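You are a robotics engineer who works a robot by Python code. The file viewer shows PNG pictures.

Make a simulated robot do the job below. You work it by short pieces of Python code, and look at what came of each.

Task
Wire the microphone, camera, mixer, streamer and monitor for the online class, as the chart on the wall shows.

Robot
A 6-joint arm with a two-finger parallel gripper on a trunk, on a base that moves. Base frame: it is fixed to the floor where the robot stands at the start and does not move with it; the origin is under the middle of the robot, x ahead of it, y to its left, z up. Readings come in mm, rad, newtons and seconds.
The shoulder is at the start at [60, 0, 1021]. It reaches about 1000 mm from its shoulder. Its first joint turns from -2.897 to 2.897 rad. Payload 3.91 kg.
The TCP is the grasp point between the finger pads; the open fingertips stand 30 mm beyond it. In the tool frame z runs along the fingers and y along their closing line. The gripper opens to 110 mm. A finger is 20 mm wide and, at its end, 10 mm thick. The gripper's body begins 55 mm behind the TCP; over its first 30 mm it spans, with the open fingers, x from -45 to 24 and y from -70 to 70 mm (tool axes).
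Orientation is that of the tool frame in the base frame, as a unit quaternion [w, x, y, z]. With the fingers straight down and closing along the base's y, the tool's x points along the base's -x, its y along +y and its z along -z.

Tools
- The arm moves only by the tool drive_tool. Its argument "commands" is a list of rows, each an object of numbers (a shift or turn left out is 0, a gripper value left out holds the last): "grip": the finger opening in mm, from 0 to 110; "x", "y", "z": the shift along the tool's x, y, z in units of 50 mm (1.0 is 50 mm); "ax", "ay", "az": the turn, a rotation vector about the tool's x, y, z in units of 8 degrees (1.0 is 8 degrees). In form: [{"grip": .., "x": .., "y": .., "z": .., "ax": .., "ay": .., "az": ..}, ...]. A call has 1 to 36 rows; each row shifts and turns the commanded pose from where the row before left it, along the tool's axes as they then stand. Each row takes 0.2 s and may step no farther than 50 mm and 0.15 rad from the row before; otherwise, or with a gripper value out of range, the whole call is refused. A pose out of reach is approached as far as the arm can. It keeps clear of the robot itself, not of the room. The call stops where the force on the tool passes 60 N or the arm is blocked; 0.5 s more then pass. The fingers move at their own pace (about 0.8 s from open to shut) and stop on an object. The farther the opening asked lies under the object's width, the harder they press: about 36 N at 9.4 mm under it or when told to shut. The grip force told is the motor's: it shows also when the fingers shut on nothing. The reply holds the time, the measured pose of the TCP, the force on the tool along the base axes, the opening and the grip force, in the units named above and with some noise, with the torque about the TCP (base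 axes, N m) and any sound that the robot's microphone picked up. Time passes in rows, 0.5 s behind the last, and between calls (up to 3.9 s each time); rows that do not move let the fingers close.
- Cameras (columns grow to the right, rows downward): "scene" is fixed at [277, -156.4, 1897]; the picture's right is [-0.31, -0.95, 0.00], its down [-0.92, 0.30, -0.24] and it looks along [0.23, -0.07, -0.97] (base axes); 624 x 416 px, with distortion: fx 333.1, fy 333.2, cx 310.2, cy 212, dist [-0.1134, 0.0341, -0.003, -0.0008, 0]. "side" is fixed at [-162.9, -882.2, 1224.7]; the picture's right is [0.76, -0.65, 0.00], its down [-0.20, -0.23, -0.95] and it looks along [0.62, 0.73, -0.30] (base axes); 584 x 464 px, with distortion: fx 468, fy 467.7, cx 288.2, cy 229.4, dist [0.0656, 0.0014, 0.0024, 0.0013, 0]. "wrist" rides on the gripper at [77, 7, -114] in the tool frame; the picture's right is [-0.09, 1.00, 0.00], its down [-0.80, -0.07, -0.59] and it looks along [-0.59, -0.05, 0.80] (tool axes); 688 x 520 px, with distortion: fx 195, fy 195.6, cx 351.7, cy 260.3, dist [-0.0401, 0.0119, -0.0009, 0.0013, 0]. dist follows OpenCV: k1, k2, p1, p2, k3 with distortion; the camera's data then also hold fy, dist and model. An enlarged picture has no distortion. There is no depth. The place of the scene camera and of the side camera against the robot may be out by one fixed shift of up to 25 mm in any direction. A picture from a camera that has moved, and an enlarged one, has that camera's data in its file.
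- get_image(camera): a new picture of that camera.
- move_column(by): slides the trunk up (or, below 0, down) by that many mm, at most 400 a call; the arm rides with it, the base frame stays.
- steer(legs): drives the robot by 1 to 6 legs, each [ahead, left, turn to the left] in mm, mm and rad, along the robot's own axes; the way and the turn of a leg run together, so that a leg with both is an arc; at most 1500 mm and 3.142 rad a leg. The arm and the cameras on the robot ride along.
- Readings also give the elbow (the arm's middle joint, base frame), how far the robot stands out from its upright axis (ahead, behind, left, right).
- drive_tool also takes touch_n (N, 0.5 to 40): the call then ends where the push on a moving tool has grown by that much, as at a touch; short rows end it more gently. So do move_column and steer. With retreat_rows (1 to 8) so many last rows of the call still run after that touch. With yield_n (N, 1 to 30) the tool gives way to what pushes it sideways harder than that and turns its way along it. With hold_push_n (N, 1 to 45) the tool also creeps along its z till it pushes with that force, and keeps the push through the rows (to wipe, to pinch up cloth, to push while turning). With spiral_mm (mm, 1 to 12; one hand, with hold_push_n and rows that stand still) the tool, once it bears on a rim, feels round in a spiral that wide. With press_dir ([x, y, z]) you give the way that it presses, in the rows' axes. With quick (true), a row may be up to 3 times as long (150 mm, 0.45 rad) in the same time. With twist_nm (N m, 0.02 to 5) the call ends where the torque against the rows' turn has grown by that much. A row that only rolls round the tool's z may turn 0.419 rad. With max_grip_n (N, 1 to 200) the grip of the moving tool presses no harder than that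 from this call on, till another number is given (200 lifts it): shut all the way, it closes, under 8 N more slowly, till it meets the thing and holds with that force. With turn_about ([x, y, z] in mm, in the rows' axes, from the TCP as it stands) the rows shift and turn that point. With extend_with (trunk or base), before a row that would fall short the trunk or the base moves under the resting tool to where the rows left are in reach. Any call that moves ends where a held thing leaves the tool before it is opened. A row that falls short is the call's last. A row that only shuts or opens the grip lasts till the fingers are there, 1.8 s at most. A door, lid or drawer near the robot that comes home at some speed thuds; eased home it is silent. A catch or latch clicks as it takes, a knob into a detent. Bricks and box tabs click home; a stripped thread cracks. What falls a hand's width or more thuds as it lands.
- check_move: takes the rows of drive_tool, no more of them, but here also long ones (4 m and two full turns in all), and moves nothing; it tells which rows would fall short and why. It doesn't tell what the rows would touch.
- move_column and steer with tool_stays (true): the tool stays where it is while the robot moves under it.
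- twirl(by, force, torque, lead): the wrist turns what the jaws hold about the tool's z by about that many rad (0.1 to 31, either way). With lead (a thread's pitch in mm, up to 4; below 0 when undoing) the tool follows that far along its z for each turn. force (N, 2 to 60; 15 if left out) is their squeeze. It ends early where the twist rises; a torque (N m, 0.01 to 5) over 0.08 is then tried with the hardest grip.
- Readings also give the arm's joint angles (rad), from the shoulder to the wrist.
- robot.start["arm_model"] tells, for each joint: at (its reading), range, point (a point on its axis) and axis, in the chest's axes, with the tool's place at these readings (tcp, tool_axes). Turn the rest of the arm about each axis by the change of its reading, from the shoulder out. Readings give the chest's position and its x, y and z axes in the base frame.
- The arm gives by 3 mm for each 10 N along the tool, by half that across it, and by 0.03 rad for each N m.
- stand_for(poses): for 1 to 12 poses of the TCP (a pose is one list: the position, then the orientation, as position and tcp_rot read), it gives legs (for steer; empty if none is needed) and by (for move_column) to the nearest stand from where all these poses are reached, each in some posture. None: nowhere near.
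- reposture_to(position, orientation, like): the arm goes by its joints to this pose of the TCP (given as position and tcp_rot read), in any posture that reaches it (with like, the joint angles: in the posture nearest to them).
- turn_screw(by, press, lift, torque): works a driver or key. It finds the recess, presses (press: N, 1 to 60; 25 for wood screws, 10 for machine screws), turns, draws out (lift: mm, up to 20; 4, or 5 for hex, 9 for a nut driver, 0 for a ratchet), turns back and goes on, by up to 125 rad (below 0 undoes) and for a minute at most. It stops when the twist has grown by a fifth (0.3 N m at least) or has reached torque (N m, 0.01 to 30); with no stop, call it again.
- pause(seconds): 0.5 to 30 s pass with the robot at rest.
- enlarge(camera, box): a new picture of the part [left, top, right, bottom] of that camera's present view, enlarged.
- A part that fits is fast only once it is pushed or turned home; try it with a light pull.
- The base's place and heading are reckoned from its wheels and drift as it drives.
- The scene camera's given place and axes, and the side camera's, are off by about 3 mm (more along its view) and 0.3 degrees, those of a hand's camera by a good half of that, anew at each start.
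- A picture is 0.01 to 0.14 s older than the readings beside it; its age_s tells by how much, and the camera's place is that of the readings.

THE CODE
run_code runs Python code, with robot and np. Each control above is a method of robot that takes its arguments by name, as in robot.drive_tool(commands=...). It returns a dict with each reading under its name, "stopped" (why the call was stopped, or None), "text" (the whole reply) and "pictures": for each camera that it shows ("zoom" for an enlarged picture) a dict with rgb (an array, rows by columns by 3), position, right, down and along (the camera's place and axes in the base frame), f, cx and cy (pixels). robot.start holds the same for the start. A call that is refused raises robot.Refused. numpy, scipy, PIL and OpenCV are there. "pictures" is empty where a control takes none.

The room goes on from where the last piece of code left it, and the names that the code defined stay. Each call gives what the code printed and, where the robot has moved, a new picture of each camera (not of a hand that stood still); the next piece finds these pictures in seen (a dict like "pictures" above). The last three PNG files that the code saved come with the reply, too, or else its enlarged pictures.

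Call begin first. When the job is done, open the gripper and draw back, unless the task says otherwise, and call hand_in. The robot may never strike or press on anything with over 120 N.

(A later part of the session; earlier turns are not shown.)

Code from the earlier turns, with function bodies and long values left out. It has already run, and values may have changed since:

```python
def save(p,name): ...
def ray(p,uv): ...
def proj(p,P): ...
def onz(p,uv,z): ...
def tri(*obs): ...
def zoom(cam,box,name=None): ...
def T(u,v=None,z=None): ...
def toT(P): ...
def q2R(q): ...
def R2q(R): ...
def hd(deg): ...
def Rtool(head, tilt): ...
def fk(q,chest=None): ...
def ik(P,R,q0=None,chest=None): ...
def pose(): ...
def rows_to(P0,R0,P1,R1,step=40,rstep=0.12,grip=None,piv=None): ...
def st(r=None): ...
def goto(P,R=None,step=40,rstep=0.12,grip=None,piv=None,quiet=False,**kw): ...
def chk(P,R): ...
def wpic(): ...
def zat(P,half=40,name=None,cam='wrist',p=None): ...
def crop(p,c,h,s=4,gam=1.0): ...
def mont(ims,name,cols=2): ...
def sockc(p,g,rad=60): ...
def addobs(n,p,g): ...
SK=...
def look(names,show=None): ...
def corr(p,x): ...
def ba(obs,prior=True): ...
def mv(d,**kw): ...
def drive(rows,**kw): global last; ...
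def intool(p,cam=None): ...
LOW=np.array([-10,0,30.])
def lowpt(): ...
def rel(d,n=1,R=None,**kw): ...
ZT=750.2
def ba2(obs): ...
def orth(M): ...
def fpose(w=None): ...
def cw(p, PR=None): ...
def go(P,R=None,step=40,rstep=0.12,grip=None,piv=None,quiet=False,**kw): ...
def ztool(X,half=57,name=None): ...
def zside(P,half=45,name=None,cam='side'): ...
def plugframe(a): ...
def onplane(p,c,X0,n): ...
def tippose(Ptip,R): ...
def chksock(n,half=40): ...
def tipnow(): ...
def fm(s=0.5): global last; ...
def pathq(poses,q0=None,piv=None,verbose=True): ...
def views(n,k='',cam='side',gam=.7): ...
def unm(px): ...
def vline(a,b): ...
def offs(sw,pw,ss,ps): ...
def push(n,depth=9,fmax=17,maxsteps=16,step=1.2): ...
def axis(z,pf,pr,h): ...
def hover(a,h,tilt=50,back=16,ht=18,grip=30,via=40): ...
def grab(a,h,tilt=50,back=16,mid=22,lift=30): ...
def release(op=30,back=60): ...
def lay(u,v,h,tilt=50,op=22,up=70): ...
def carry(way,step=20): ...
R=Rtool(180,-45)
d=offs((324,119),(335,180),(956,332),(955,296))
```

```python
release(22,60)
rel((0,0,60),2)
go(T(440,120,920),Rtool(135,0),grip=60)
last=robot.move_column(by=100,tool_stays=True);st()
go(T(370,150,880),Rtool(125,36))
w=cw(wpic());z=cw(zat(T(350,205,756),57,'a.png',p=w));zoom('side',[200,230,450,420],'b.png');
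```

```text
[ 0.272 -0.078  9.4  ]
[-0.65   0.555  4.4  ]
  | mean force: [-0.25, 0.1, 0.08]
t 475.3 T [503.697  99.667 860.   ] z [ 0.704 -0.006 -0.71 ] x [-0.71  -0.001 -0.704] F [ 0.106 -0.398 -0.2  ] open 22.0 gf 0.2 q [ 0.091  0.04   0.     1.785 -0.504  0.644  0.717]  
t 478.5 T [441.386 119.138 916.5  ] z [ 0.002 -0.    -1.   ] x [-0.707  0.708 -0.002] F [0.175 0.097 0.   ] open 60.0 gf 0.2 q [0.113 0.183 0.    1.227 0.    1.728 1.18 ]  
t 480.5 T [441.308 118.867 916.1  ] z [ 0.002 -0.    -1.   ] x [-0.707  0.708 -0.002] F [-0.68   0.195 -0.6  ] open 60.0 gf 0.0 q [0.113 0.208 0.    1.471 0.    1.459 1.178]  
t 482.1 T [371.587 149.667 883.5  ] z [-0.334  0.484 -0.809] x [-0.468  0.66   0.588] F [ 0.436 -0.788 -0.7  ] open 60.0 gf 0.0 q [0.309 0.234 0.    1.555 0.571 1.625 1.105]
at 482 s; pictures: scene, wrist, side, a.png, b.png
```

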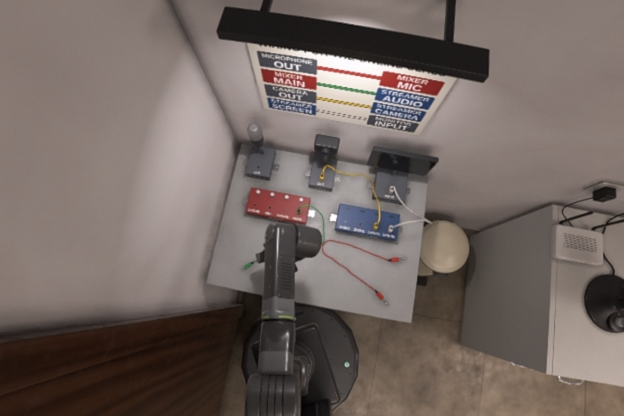

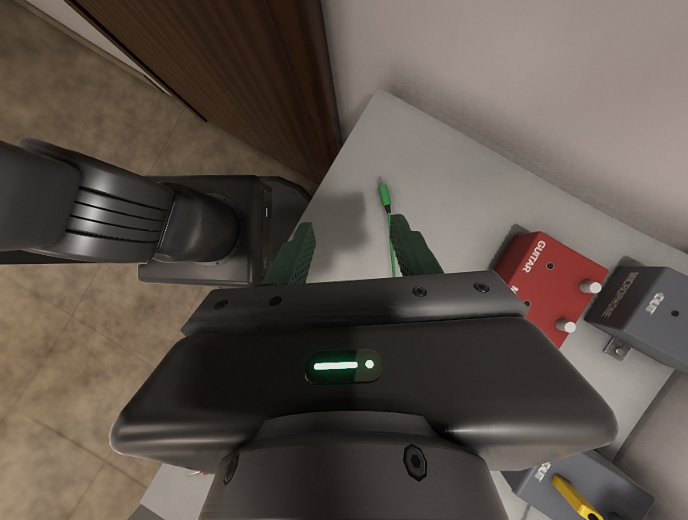

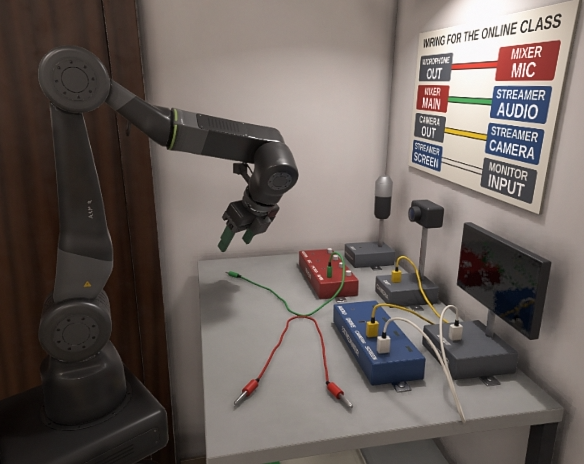

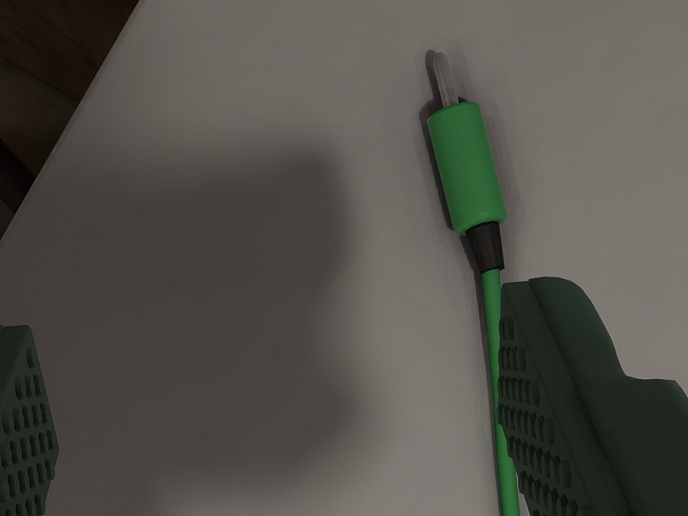

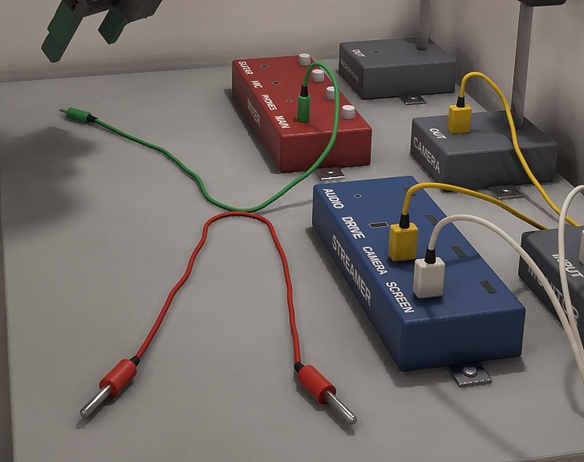

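```python
a,b,h=axis(z,(453,111),(480,222),ZT+6);_,_,h=axis(z,(439,53),(480,222),ZT+6)
z=hover(a,h,ht=22,grip=24)
```

```text
front [354.875 245.784 756.2  ] rear [372.591 227.538 756.2  ] head 134.1538932310528 len 25.431682454323475
front [345.636 255.334 756.2  ] rear [372.591 227.538 756.2  ] head 134.11965249894027 len 38.71910933689859
t 484.1 T [377.486 220.813 798.8  ] z [-0.533  0.552 -0.641] x [-0.446  0.461  0.767] F [-0.942  0.05   0.   ] open 24.1 gf 0.0 q [0.216 0.499 0.    1.553 0.749 1.587 0.904]
at 484 s; pictures: scene, wrist, side, a.png
```

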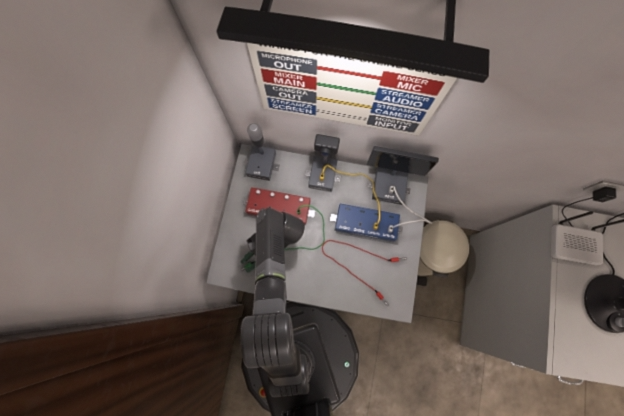

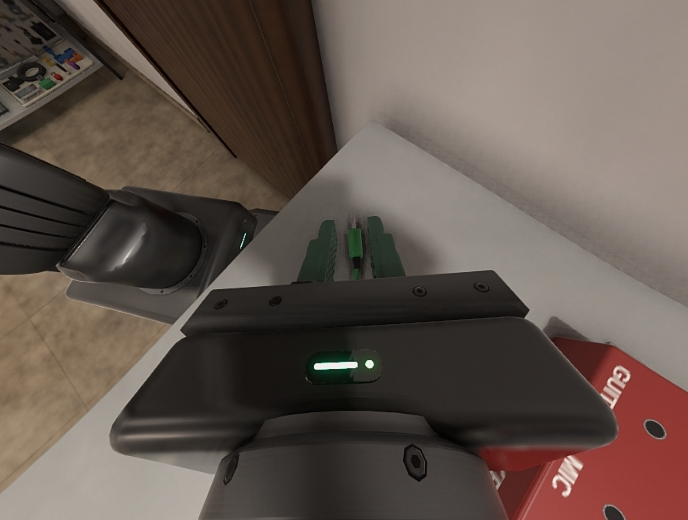

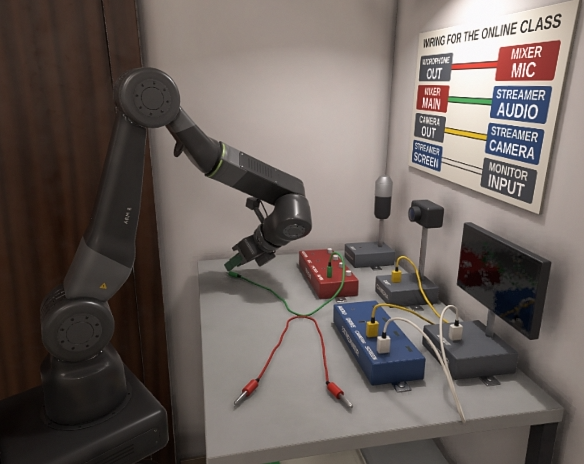

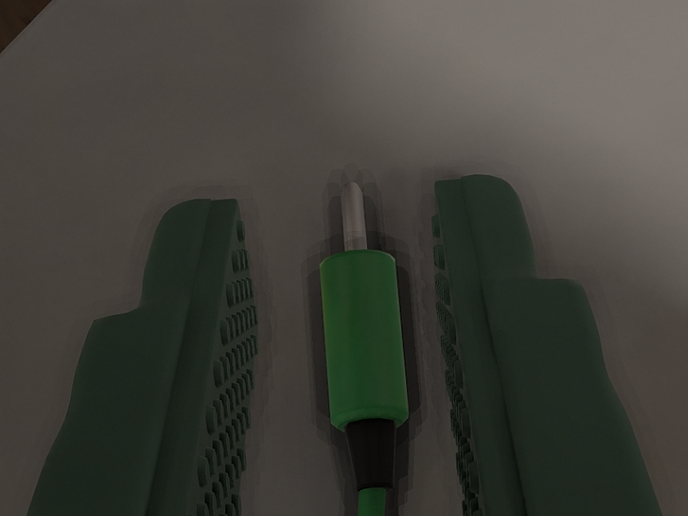

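```python
a,b,h=axis(z,(357.5,260),(370,419),ZT+6);_,_,h=axis(z,(351,181),(370,419),ZT+6)
print(grab(a,h,tilt=50,back=17,mid=15))
zb=ztool((0,0,30),57,'a.png')
```

```text
front [354.23  245.176 756.2  ] rear [372.29  226.686 756.2  ] head 134.32459035513358 len 25.845954236761443
front [344.744 254.823 756.2  ] rear [372.29  226.686 756.2  ] head 134.39154454310773 len 39.375333297889135
  | stopped in row 9: the force on the tool changed by as much as was asked; the commanded pose now lies on the row's line, as far along as the tool got
touch 750.2547310521564
  | mean force: [0.07, -0.09, 0.16]
  | mean force: [0.13, 0.08, 0.21]
t 489.7 T [379.536 221.033 777.9  ] z [-0.538  0.548 -0.64 ] x [-0.446  0.459  0.768] F [-0.438 -0.242  0.3  ] open 10.6 gf 35.7 q [0.216 0.543 0.    1.562 0.745 1.555 0.866]  
t 490.7 T [380.461 222.459 808.2  ] z [-0.54   0.545 -0.642] x [-0.45   0.458  0.767] F [0.613 0.339 0.1  ] open 10.6 gf 35.9 q [0.215 0.49  0.    1.536 0.745 1.611 0.922]  
True
at 491 s; pictures: scene, wrist, side, b.png, a.png
```

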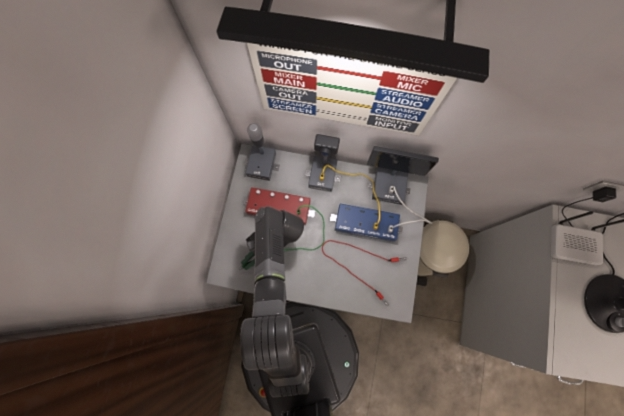

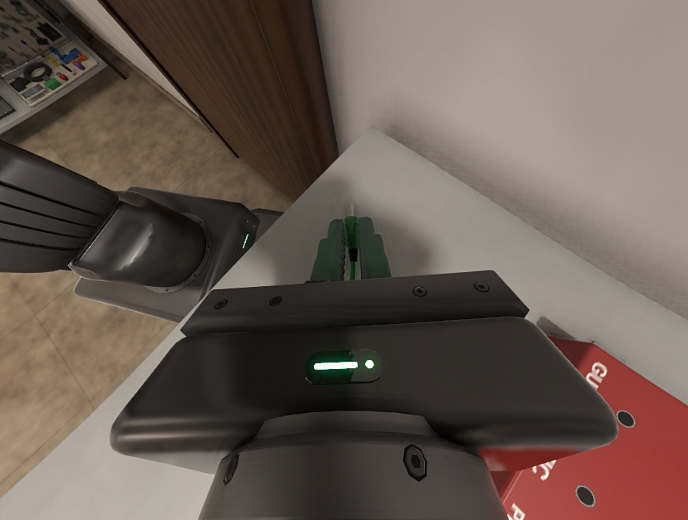

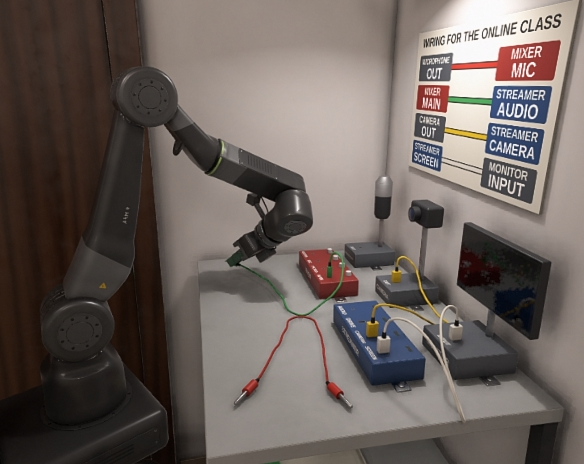

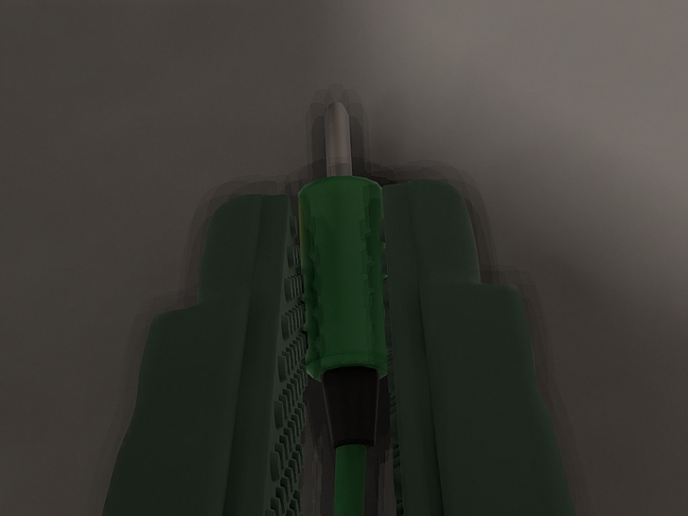

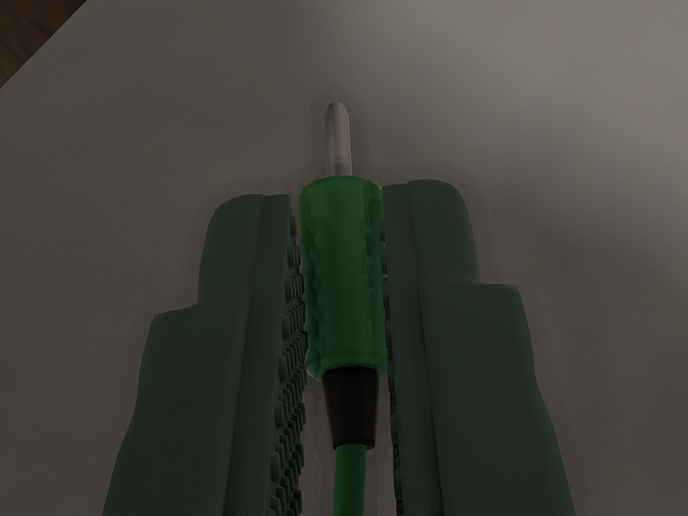

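```python
dT,nT=plugframe(50)
TIP=onplane(intool(zb),(336,102),LOW+5.2*nT,nT);print(TIP,(TIP-LOW)@dT)
R=Rtool(180,-40)
way=[((365,220,860),Rtool(134,40)),((430,60,920),Rtool(160,0)),((560,-60,980),R),((620,-60,920),R),((600,-60,860),R),(toT(SK['audio'])+[0,0,22],R)]
pathq([(tippose(T(p),R),R) for p,R in way]+[(tippose(SK['audio']-[0,0,13],R),R)],piv=TIP)
carry(way)
zoom('side',[260,220,480,400],'b.png');
```

```text
[13.942  0.494 50.443] 31.050392968619082
q [0.24 0.35 0.   1.42 0.61 1.73 1.06] min|q6| 1.62 max|q6| 1.73 max|q5| 0.73 max|q7| 1.06 maxq4 1.52 e 0.0 elbow [ 147.   57. 1201.] wrist [ 486.   94. 1047.]
q [0.28 0.17 0.   1.36 0.   1.61 0.58] min|q6| 1.61 max|q6| 1.75 max|q5| 0.56 max|q7| 1.03 maxq4 1.40 e 0.0 elbow [  76.   37. 1212.] wrist [ 443.   55. 1175.]
q [ 0.58  0.11  0.    1.39  0.06  0.95 -0.09] min|q6| 0.95 max|q6| 1.57 max|q5| 0.07 max|q7| 0.54 maxq4 1.39 e 0.0 elbow [  49.   32. 1213.] wrist [ 406.  -60. 1185.]
q [ 0.57  0.27  0.    1.39  0.06  0.79 -0.09] min|q6| 0.79 max|q6| 0.93 max|q5| 0.06 max|q7| 0.09 maxq4 1.39 e 0.0 elbow [ 117.   27. 1208.] wrist [ 466.  -60. 1125.]
q [ 0.57  0.27  0.    1.56  0.08  0.62 -0.11] min|q6| 0.62 max|q6| 0.78 max|q5| 0.08 max|q7| 0.11 maxq4 1.56 e 0.0 elbow [ 117.   27. 1208.] wrist [ 446.  -60. 1065.]
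q [ 0.58  0.25  0.    1.72  0.1   0.48 -0.15] min|q6| 0.48 max|q6| 0.61 max|q5| 0.10 max|q7| 0.15 maxq4 1.72 e 0.0 elbow [ 109.   27. 1209.] wrist [ 414.  -60. 1017.]
q [ 0.58  0.3   0.    1.77  0.13  0.38 -0.18] min|q6| 0.38 max|q6| 0.47 max|q5| 0.13 max|q7| 0.18 maxq4 1.77 e 0.0 elbow [ 131.   26. 1206.] wrist [414. -60. 982.]
t 492.0 T [393.616 187.109 888.6  ] z [-0.441  0.464 -0.768] x [-0.532  0.553  0.641] F [ 0.339 -0.613  0.5  ] open 10.6 gf 36.3 q [0.237 0.342 0.    1.421 0.607 1.723 1.061]  
t 495.0 T [443.978  54.747 971.5  ] z [-0.002 -0.006 -1.   ] x [-0.941  0.339 -0.001] F [-0.214 -0.233 -1.1  ] open 10.6 gf 35.8 q [ 0.271  0.175  0.     1.358 -0.003  1.611  0.579]  
t 498.0 T [ 540.07   -61.118 1026.9  ] z [ 0.646  0.006 -0.763] x [-0.763  0.003 -0.646] F [ 1.039 -0.225 -0.6  ] open 10.6 gf 35.5 q [ 0.578  0.108  0.     1.398  0.063  0.935 -0.091]  
t 499.6 T [598.941 -60.323 969.5  ] z [ 0.646  0.006 -0.763] x [-0.763  0.003 -0.646] F [ 0.115 -0.622  0.   ] open 10.6 gf 36.1 q [ 0.565  0.264  0.     1.389  0.061  0.789 -0.086]  
t 501.1 T [578.605 -58.887 906.1  ] z [ 0.641 -0.003 -0.767] x [-0.767 -0.003 -0.641] F [-0.815  0.235 -0.5  ] open 10.6 gf 35.9 q [ 0.564  0.265  0.     1.564  0.059  0.618 -0.096]  
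t 502.2 T [548.277 -61.493 859.7  ] z [ 0.64   0.003 -0.768] x [-0.768  0.003 -0.64 ] F [ 0.223  0.009 -0.3  ] open 10.6 gf 36.2 q [ 0.578  0.251  0.     1.712  0.108  0.487 -0.148]
at 502 s; pictures: scene, wrist, side, b.png
```

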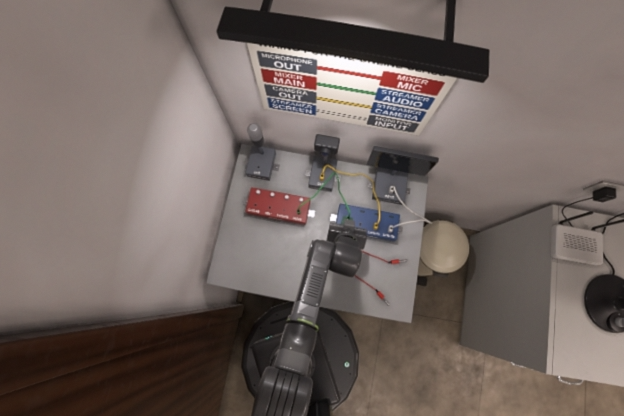

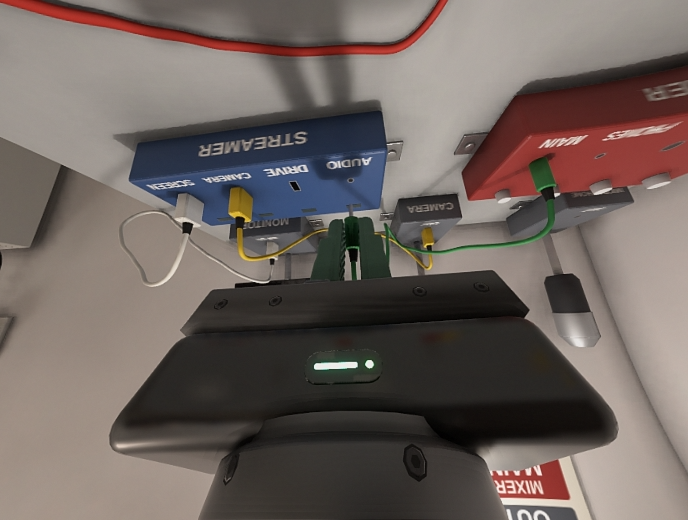

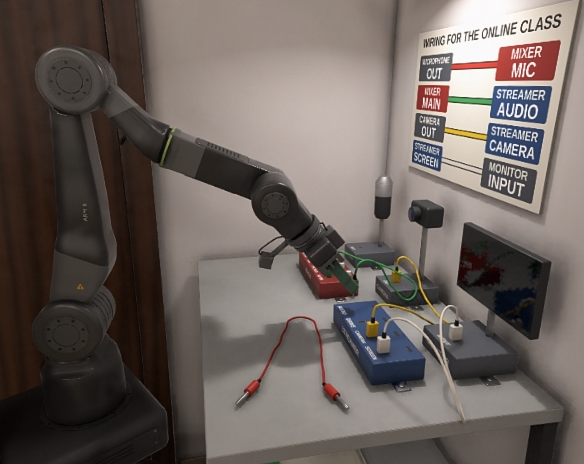

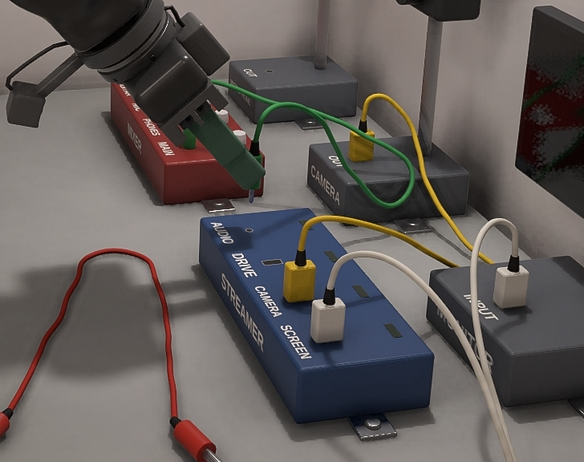

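```python
go(tippose(SK['audio']+T(0.8,0.5,3.5),R),R,step=6,touch_n=4)
print(tipnow());views('audio');
```

```text
t 503.5 T [547.104 -60.199 841.6  ] z [ 0.643  0.    -0.766] x [-0.766 -0.004 -0.643] F [-0.64   0.331 -0.1  ] open 10.6 gf 36.0 q [ 0.569  0.276  0.     1.751  0.094  0.422 -0.138]  
[567.777 -59.095 793.496]
at 504 s; pictures: scene, wrist, side, a.png
```

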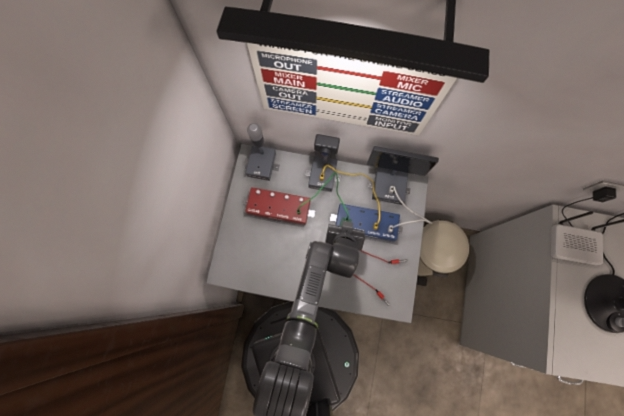

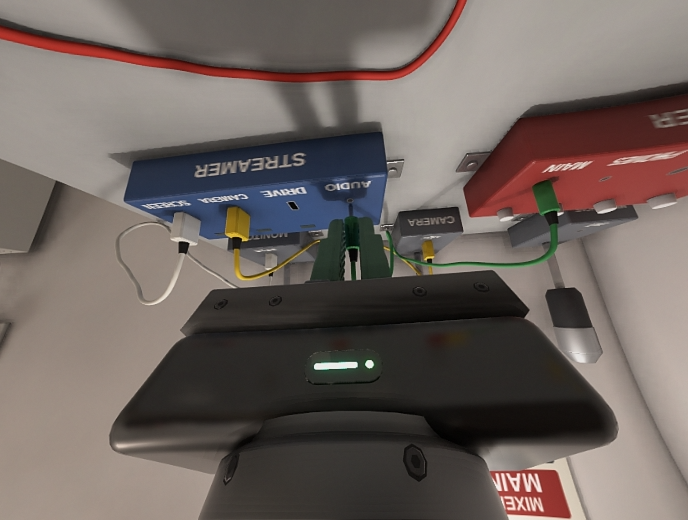

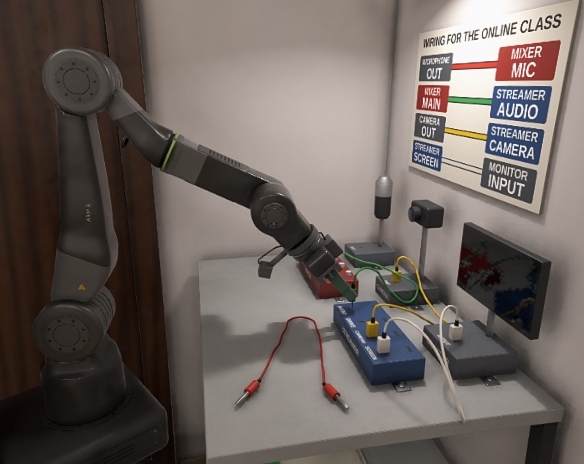

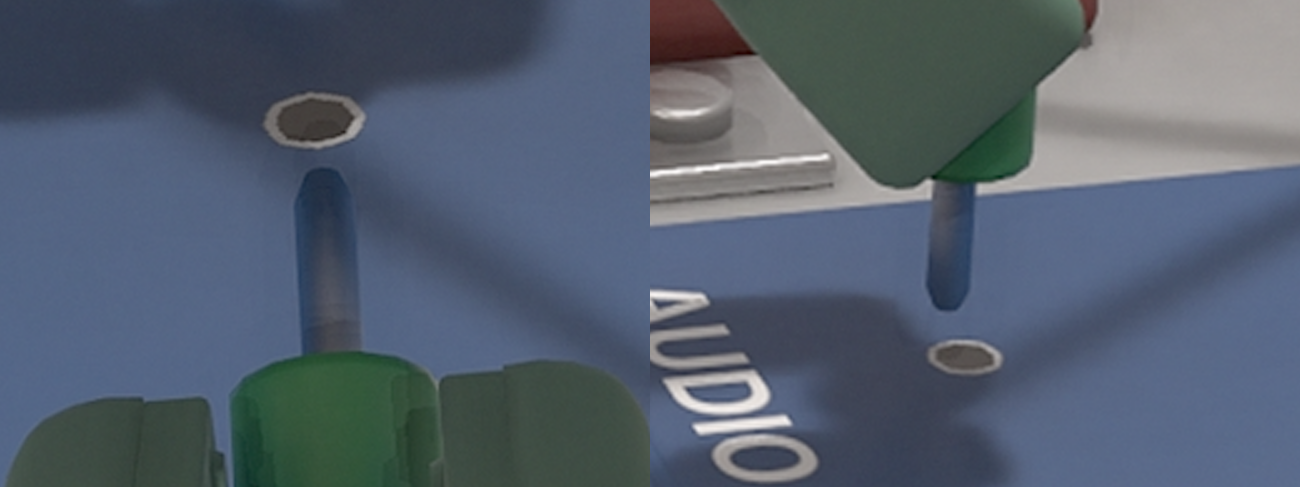

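```python
offs((323,180),(331,350),(947,305),(954,185))
d=offs((314,120),(323,180),(965,357),(947,305));rel(d+[0,0,-1])
print(tipnow());views('audio');
```

```text
move by [-0.066  0.18   0.   ]
move by [ 1.566 -0.348  0.   ]
[569.156 -60.007 792.913]
at 504 s; pictures: scene, wrist, side, a.png
```

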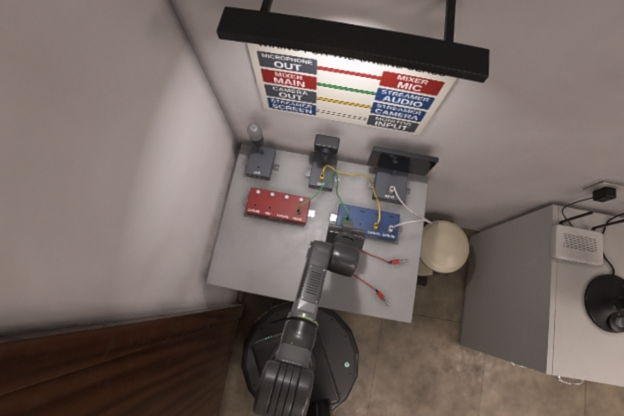

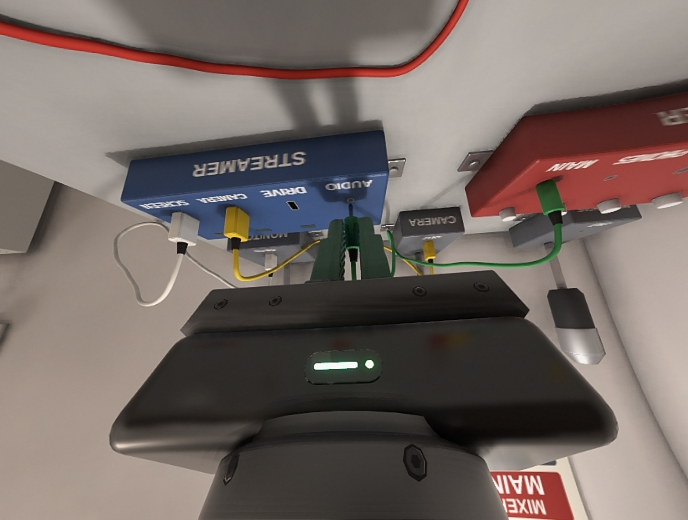

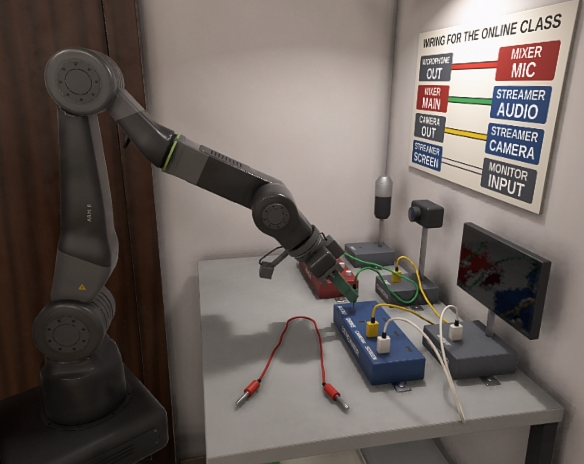

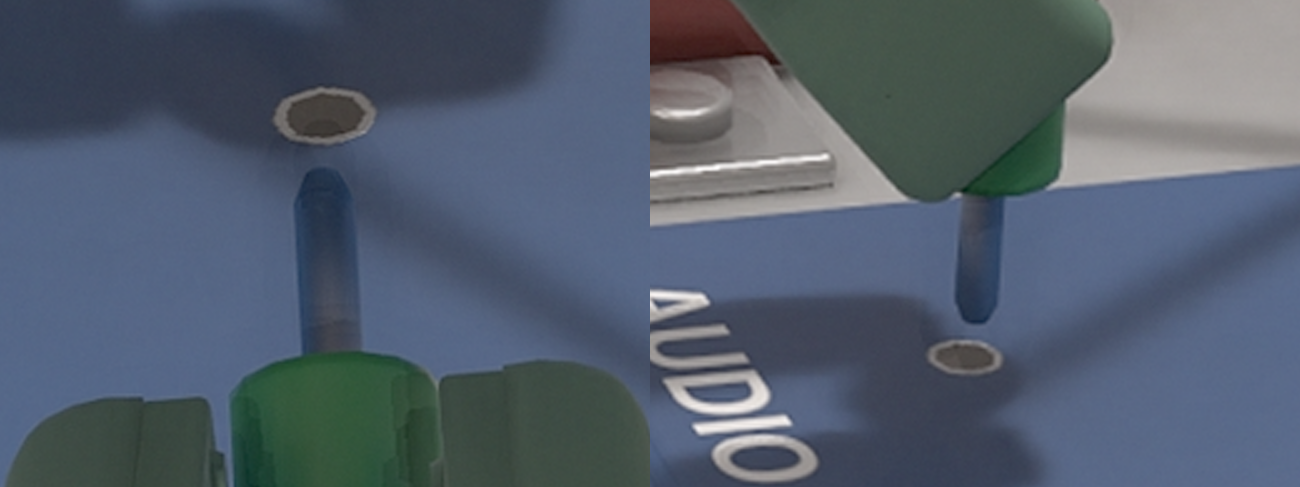

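```python
d=offs((325,115),(323,180),(965,357),(975,318));rel(d*0.8)
rel((0,0,-9),18,touch_n=4);print(tipnow(),fm())
if tipnow()[2]<789.3: print(push('audio',maxsteps=22))
views('audio');
```

```text
move by [-0.544  0.38   0.   ]
[569.096 -58.874 785.595] [-0.629  1.138  1.6  ]
[568.553 -59.331 784.556] [-0.758 -0.076  3.5  ] [ 0.038 -0.048  0.02 ]
[568.292 -58.325 782.668] [-0.745  1.759  2.2  ] [ 0.023 -0.021  0.01 ]
[568.757 -58.634 781.989] [-0.94  1.08  3.7 ] [ 0.051 -0.052  0.02 ]
[568.257 -58.656 781.142] [-0.942  0.05   4.1  ] [-0.047 -0.06  -0.04 ]
[569.106 -58.86  780.787] [-3.999  1.445  7.3  ] [ 0.013  0.018 -0.01 ]
[569.363 -59.854 779.74 ] [-2.027  1.393  8.9  ] [ 0.015 -0.152  0.02 ]
[569.227 -59.736 779.85 ] [-1.46  -1.493  9.4  ] [-0.034 -0.145  0.   ]
[568.92 -59.16 777.57] [ 0.259 -1.914  8.5  ] [-0.065 -0.15  -0.04 ]
  | heard: snap
[569.115 -59.965 775.207] [-0.728  0.283  7.5  ] [ 0.037 -0.128 -0.02 ]
[569.196 -59.569 774.804] [-1.147 -0.406  9.   ] [-0.014 -0.202  0.01 ]
[568.876 -59.652 775.251] [ 1.32  -0.527 12.3  ] [-0.015 -0.283 -0.01 ]
[568.743 -59.721 775.149] [-0.711 -1.193 15.6  ] [-0.018 -0.216 -0.02 ]
[568.855 -59.631 775.267] [-2.67   0.694 15.7  ] [ 0.037 -0.254  0.03 ]
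[569.39  -59.682 775.348] [-2.405  1.869 20.4  ] [ 0.078 -0.368  0.01 ]
True
at 526 s; pictures: scene, wrist, side, a.png
```

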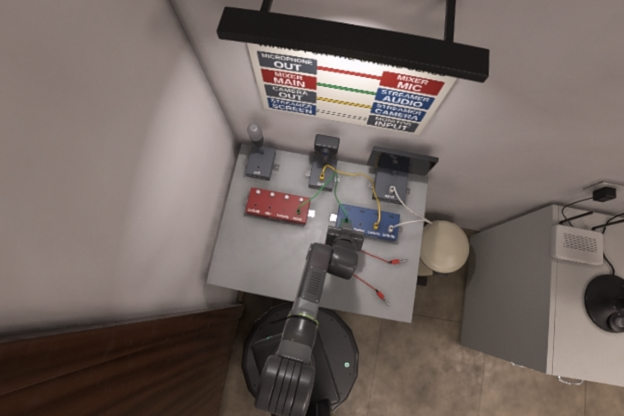

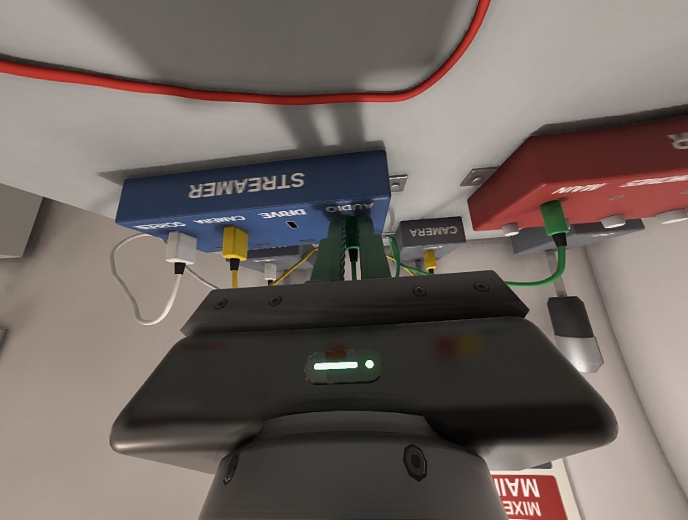

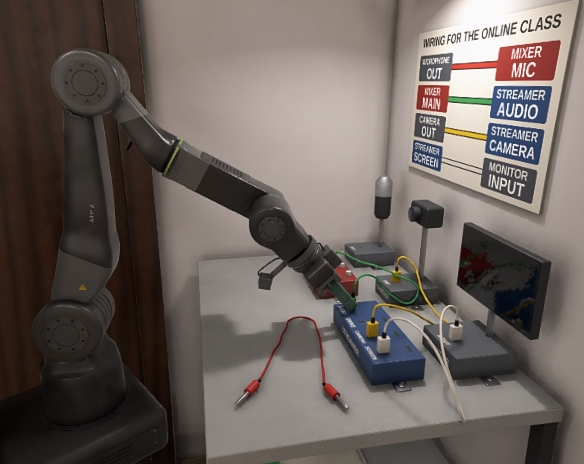

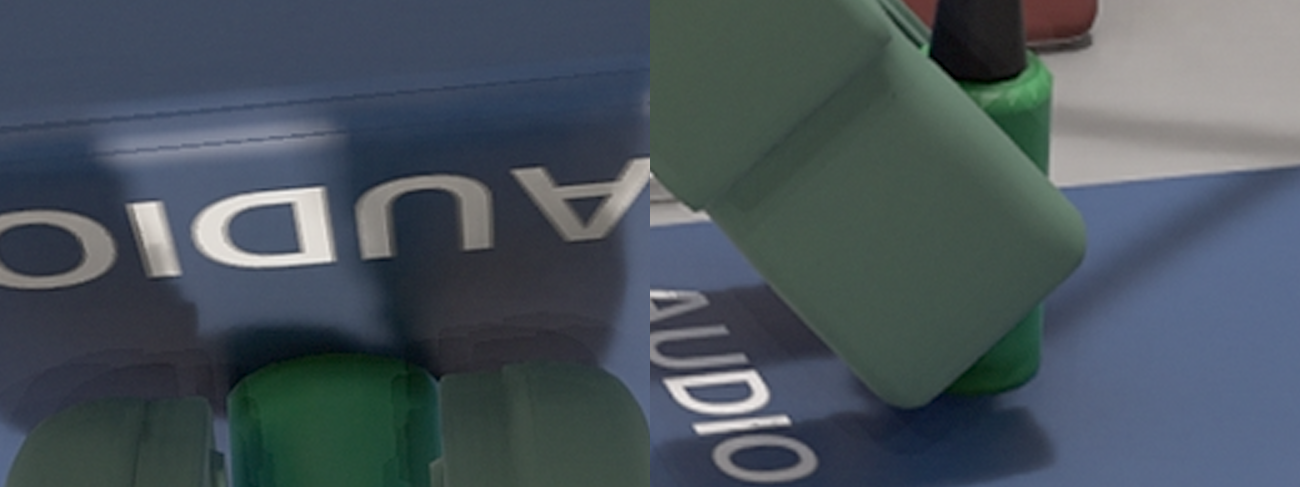

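```python
release(22,60)
rel((-10,0,60),2)
go(T(420,-130,930),Rtool(180,0),grip=70)
go(T(400,-150,890),Rtool(-115,36))
w=cw(wpic());z=cw(zat(T(390,-220,756),85,'a.png',p=w));
```

```text
[-0.032 -1.389  7.3  ]
[-0.324 -1.893  3.6  ]
  | mean force: [-0.39, -0.04, 0.1]
t 531.6 T [509.187 -59.003 866.5  ] z [ 0.647  0.    -0.762] x [-0.762  0.001 -0.647] F [-0.767  0.147  0.   ] open 21.6 gf 0.0 q [ 0.576  0.155  0.     1.808  0.096  0.476 -0.14 ]  
t 534.2 T [ 420.952 -129.639  930.   ] z [-0.002 -0.    -1.   ] x [-1.     0.004  0.002] F [0.244 0.592 0.7  ] open 69.5 gf 0.1 q [ 0.747  0.208  0.     1.433 -0.002  1.503 -0.239]  
t 536.9 T [ 402.528 -150.459  889.5  ] z [-0.248 -0.533 -0.809] x [-0.336 -0.736  0.588] F [0.525 0.29  0.2  ] open 69.5 gf 0.0 q [ 0.541  0.288  0.     1.674 -0.574  1.473 -1.031]
at 537 s; pictures: scene, wrist, side, a.png
```

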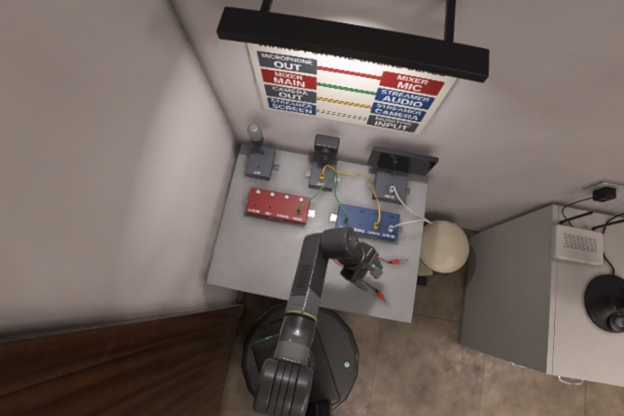

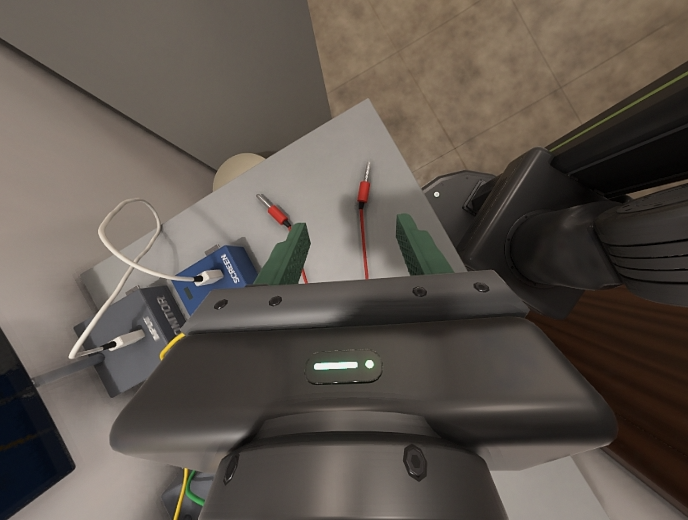

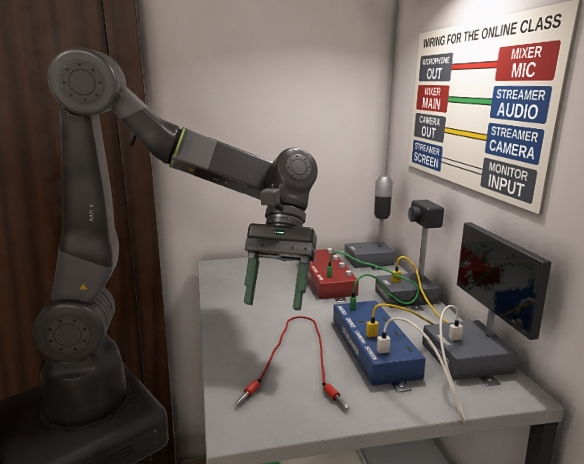

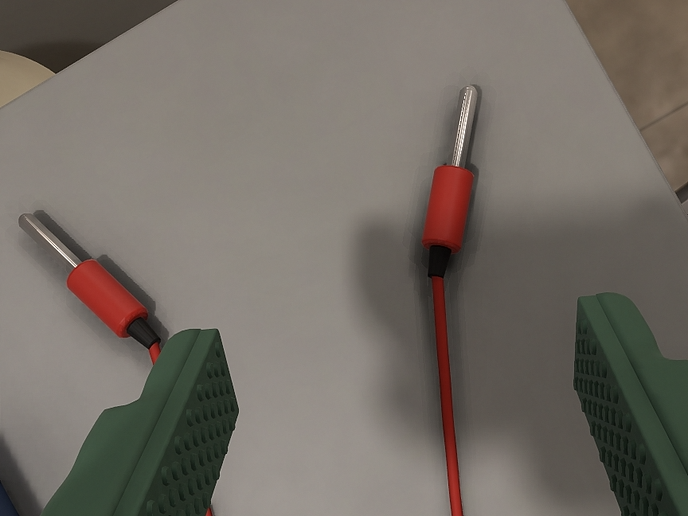

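```python
a,b,h=axis(z,(454,170),(442,244),ZT+7);_,_,h=axis(z,(470,85),(442,244),ZT+6.5)
a1,b1,h1=axis(z,(80,267),(133,322),ZT+7);_,_,h1=axis(z,(21,215),(133,322),ZT+6.5)
z=hover(a,h,ht=24,grip=26)
```

```text
front [ 342.784 -228.841  757.2  ] rear [ 358.764 -208.755  757.2  ] head -128.50460253219333 len 25.66737296297955
front [ 323.702 -251.65   756.7  ] rear [ 358.689 -208.882  756.7  ] head -129.28583176065467 len 55.25622083241718
front [ 473.065 -265.65   757.2  ] rear [ 466.08  -239.327  757.2  ] head -75.13883611266013 len 27.234231488165772
front [ 482.649 -292.572  756.7  ] rear [ 466.208 -239.511  756.7  ] head -72.78423346110503 len 55.55022046494055
t 539.6 T [ 365.083 -204.656  801.4  ] z [-0.485 -0.595 -0.64 ] x [-0.399 -0.501  0.768] F [ 0.311  0.058 -0.2  ] open 26.1 gf 0.2 q [ 0.656  0.499  0.     1.813 -0.733  1.426 -0.703]
at 540 s; pictures: scene, wrist, side, a.png
```

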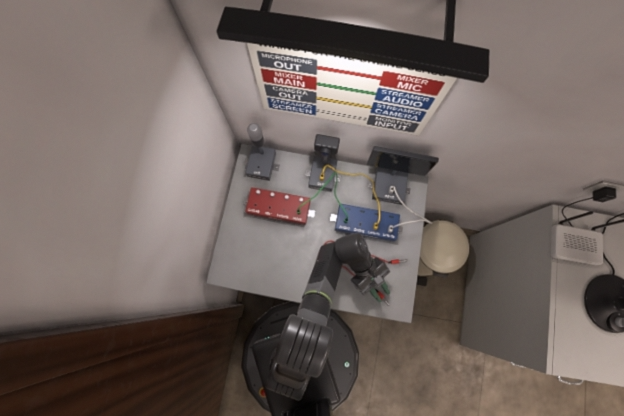

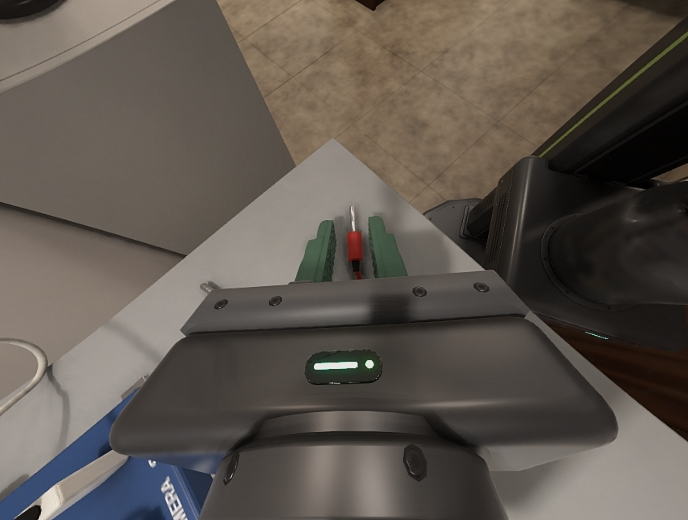

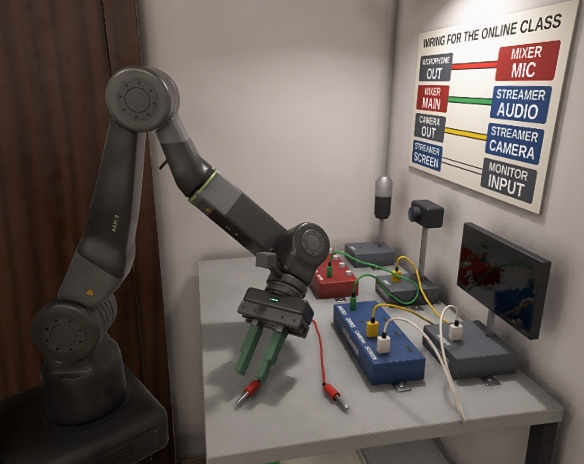

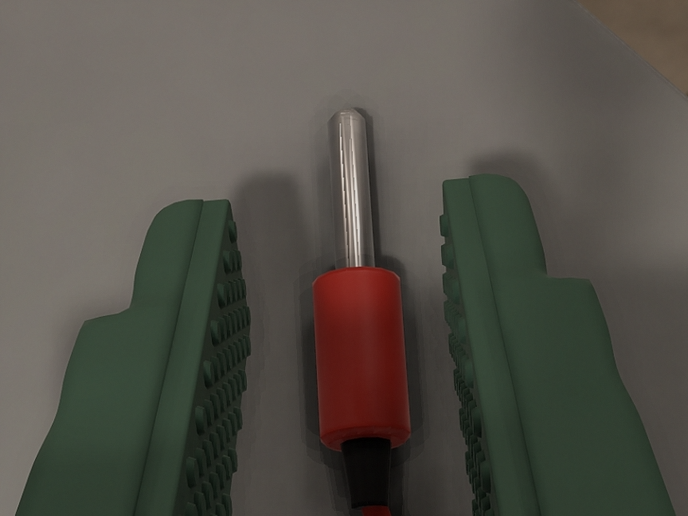

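```python
a,b,h=axis(z,(356,279),(365,437),ZT+7);_,_,h=axis(z,(347,109),(365,437),ZT+7)
ok=grab(a,h,tilt=50,back=17,mid=17);print(ok)
zb=ztool((0,0,30),57,'a.png')
TIP=LOW.copy()
way=[((350,-170,840),Rtool(-135,35)),((350,-20,850),Rtool(180,10)),((370,150,840),Rtool(130,30)),((390,240,800),Rtool(105,50))]
pathq([(tippose(T(p),R),R) for p,R in way],piv=TIP)
if ok and carry(way): lay(392,250,103,op=24)
zoom('side',[200,230,450,430],'c.png');
```

```text
front [ 344.598 -227.663  757.2  ] rear [ 361.125 -207.784  757.2  ] head -129.73839603513102 len 25.852059129755514
front [ 325.411 -250.568  757.2  ] rear [ 361.125 -207.784  757.2  ] head -129.85398044850868 len 55.731042223114656
  | stopped in row 11: the force on the tool changed by as much as was asked; the commanded pose now lies on the row's line, as far along as the tool got
touch 750.4609635113812
  | mean force: [0.05, -0.14, 0.12]
  | mean force: [0.18, -0.14, 1.22]
t 545.6 T [ 367.062 -200.59   779.6  ] z [-0.491 -0.59  -0.641] x [-0.412 -0.491  0.768] F [-1.028  1.031  1.2  ] open 12.4 gf 35.6 q [ 0.651  0.545  0.     1.831 -0.73   1.386 -0.641]  
t 546.7 T [ 366.466 -202.405  808.7  ] z [-0.491 -0.589 -0.642] x [-0.414 -0.49   0.767] F [-0.546 -0.873 -0.1  ] open 12.4 gf 36.0 q [ 0.651  0.492  0.     1.796 -0.721  1.45  -0.698]  
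True
q [ 0.64  0.3   0.    1.7  -0.47  1.55 -0.81] min|q6| 1.45 max|q6| 1.55 max|q5| 0.70 max|q7| 0.81 maxq4 1.79 e 0.0 elbow [ 131.   19. 1207.] wrist [ 439.  -80. 1038.]
q [0.46 0.08 0.   1.72 0.01 1.52 0.05] min|q6| 1.52 max|q6| 1.60 max|q5| 0.43 max|q7| 0.76 maxq4 1.72 e 0.0 elbow [  39.   29. 1214.] wrist [ 381.  -20. 1083.]
q [0.26 0.24 0.   1.57 0.47 1.58 1.06] min|q6| 1.54 max|q6| 1.62 max|q5| 0.47 max|q7| 1.06 maxq4 1.70 e 0.0 elbow [ 105.   43. 1211.] wrist [ 440.   67. 1049.]
q [0.29 0.35 0.   1.66 0.91 1.33 1.2 ] min|q6| 1.33 max|q6| 1.57 max|q5| 0.91 max|q7| 1.20 maxq4 1.66 e 0.0 elbow [ 150.   51. 1203.] wrist [435.  72. 959.]
t 548.1 T [ 355.464 -163.922  870.4  ] z [-0.406 -0.401 -0.822] x [-0.581 -0.581  0.57 ] F [-0.339  0.613 -0.1  ] open 12.4 gf 35.8 q [ 0.635  0.295  0.     1.7   -0.469  1.55  -0.808]  
t 551.4 T [343.778 -20.908 879.6  ] z [-0.171  0.001 -0.985] x [-0.985  0.002  0.171] F [ 0.292  0.505 -0.4  ] open 12.4 gf 36.6 q [0.457 0.082 0.    1.723 0.007 1.508 0.049]  
t 554.0 T [374.843 145.64  870.9  ] z [-0.322  0.382 -0.866] x [-0.557  0.663  0.5  ] F [-0.088 -0.048 -0.6  ] open 12.4 gf 35.5 q [0.255 0.241 0.    1.567 0.466 1.581 1.068]  
t 555.6 T [397.063 223.642 825.5  ] z [-0.198  0.743 -0.639] x [-0.167  0.617  0.769] F [ 0.475 -0.652 -0.5  ] open 12.5 gf 36.1 q [0.293 0.351 0.    1.653 0.909 1.333 1.199]  
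t 556.6 T [396.547 233.871 812.9  ] z [-0.172  0.744 -0.646] x [-0.147  0.629  0.763] F [-0.123  1.875 -1.   ] open 12.5 gf 36.3 q [0.265 0.36  0.    1.681 0.929 1.264 1.206]  
  | stopped in row 9: the force on the tool changed by as much as was asked; the commanded pose now lies on the row's line, as far along as the tool got
touch [392.191 249.973 751.597]
  | mean force: [0.27, 0.25, 0.02]
t 563.4 T [396.004 234.027 848.   ] z [-0.176  0.744 -0.644] x [-0.141  0.628  0.765] F [-1.098 -0.493 -0.4  ] open 23.8 gf 0.0 q [0.264 0.305 0.    1.635 0.908 1.328 1.293]
at 563 s; pictures: scene, wrist, side, b.png, a.png, c.png
```

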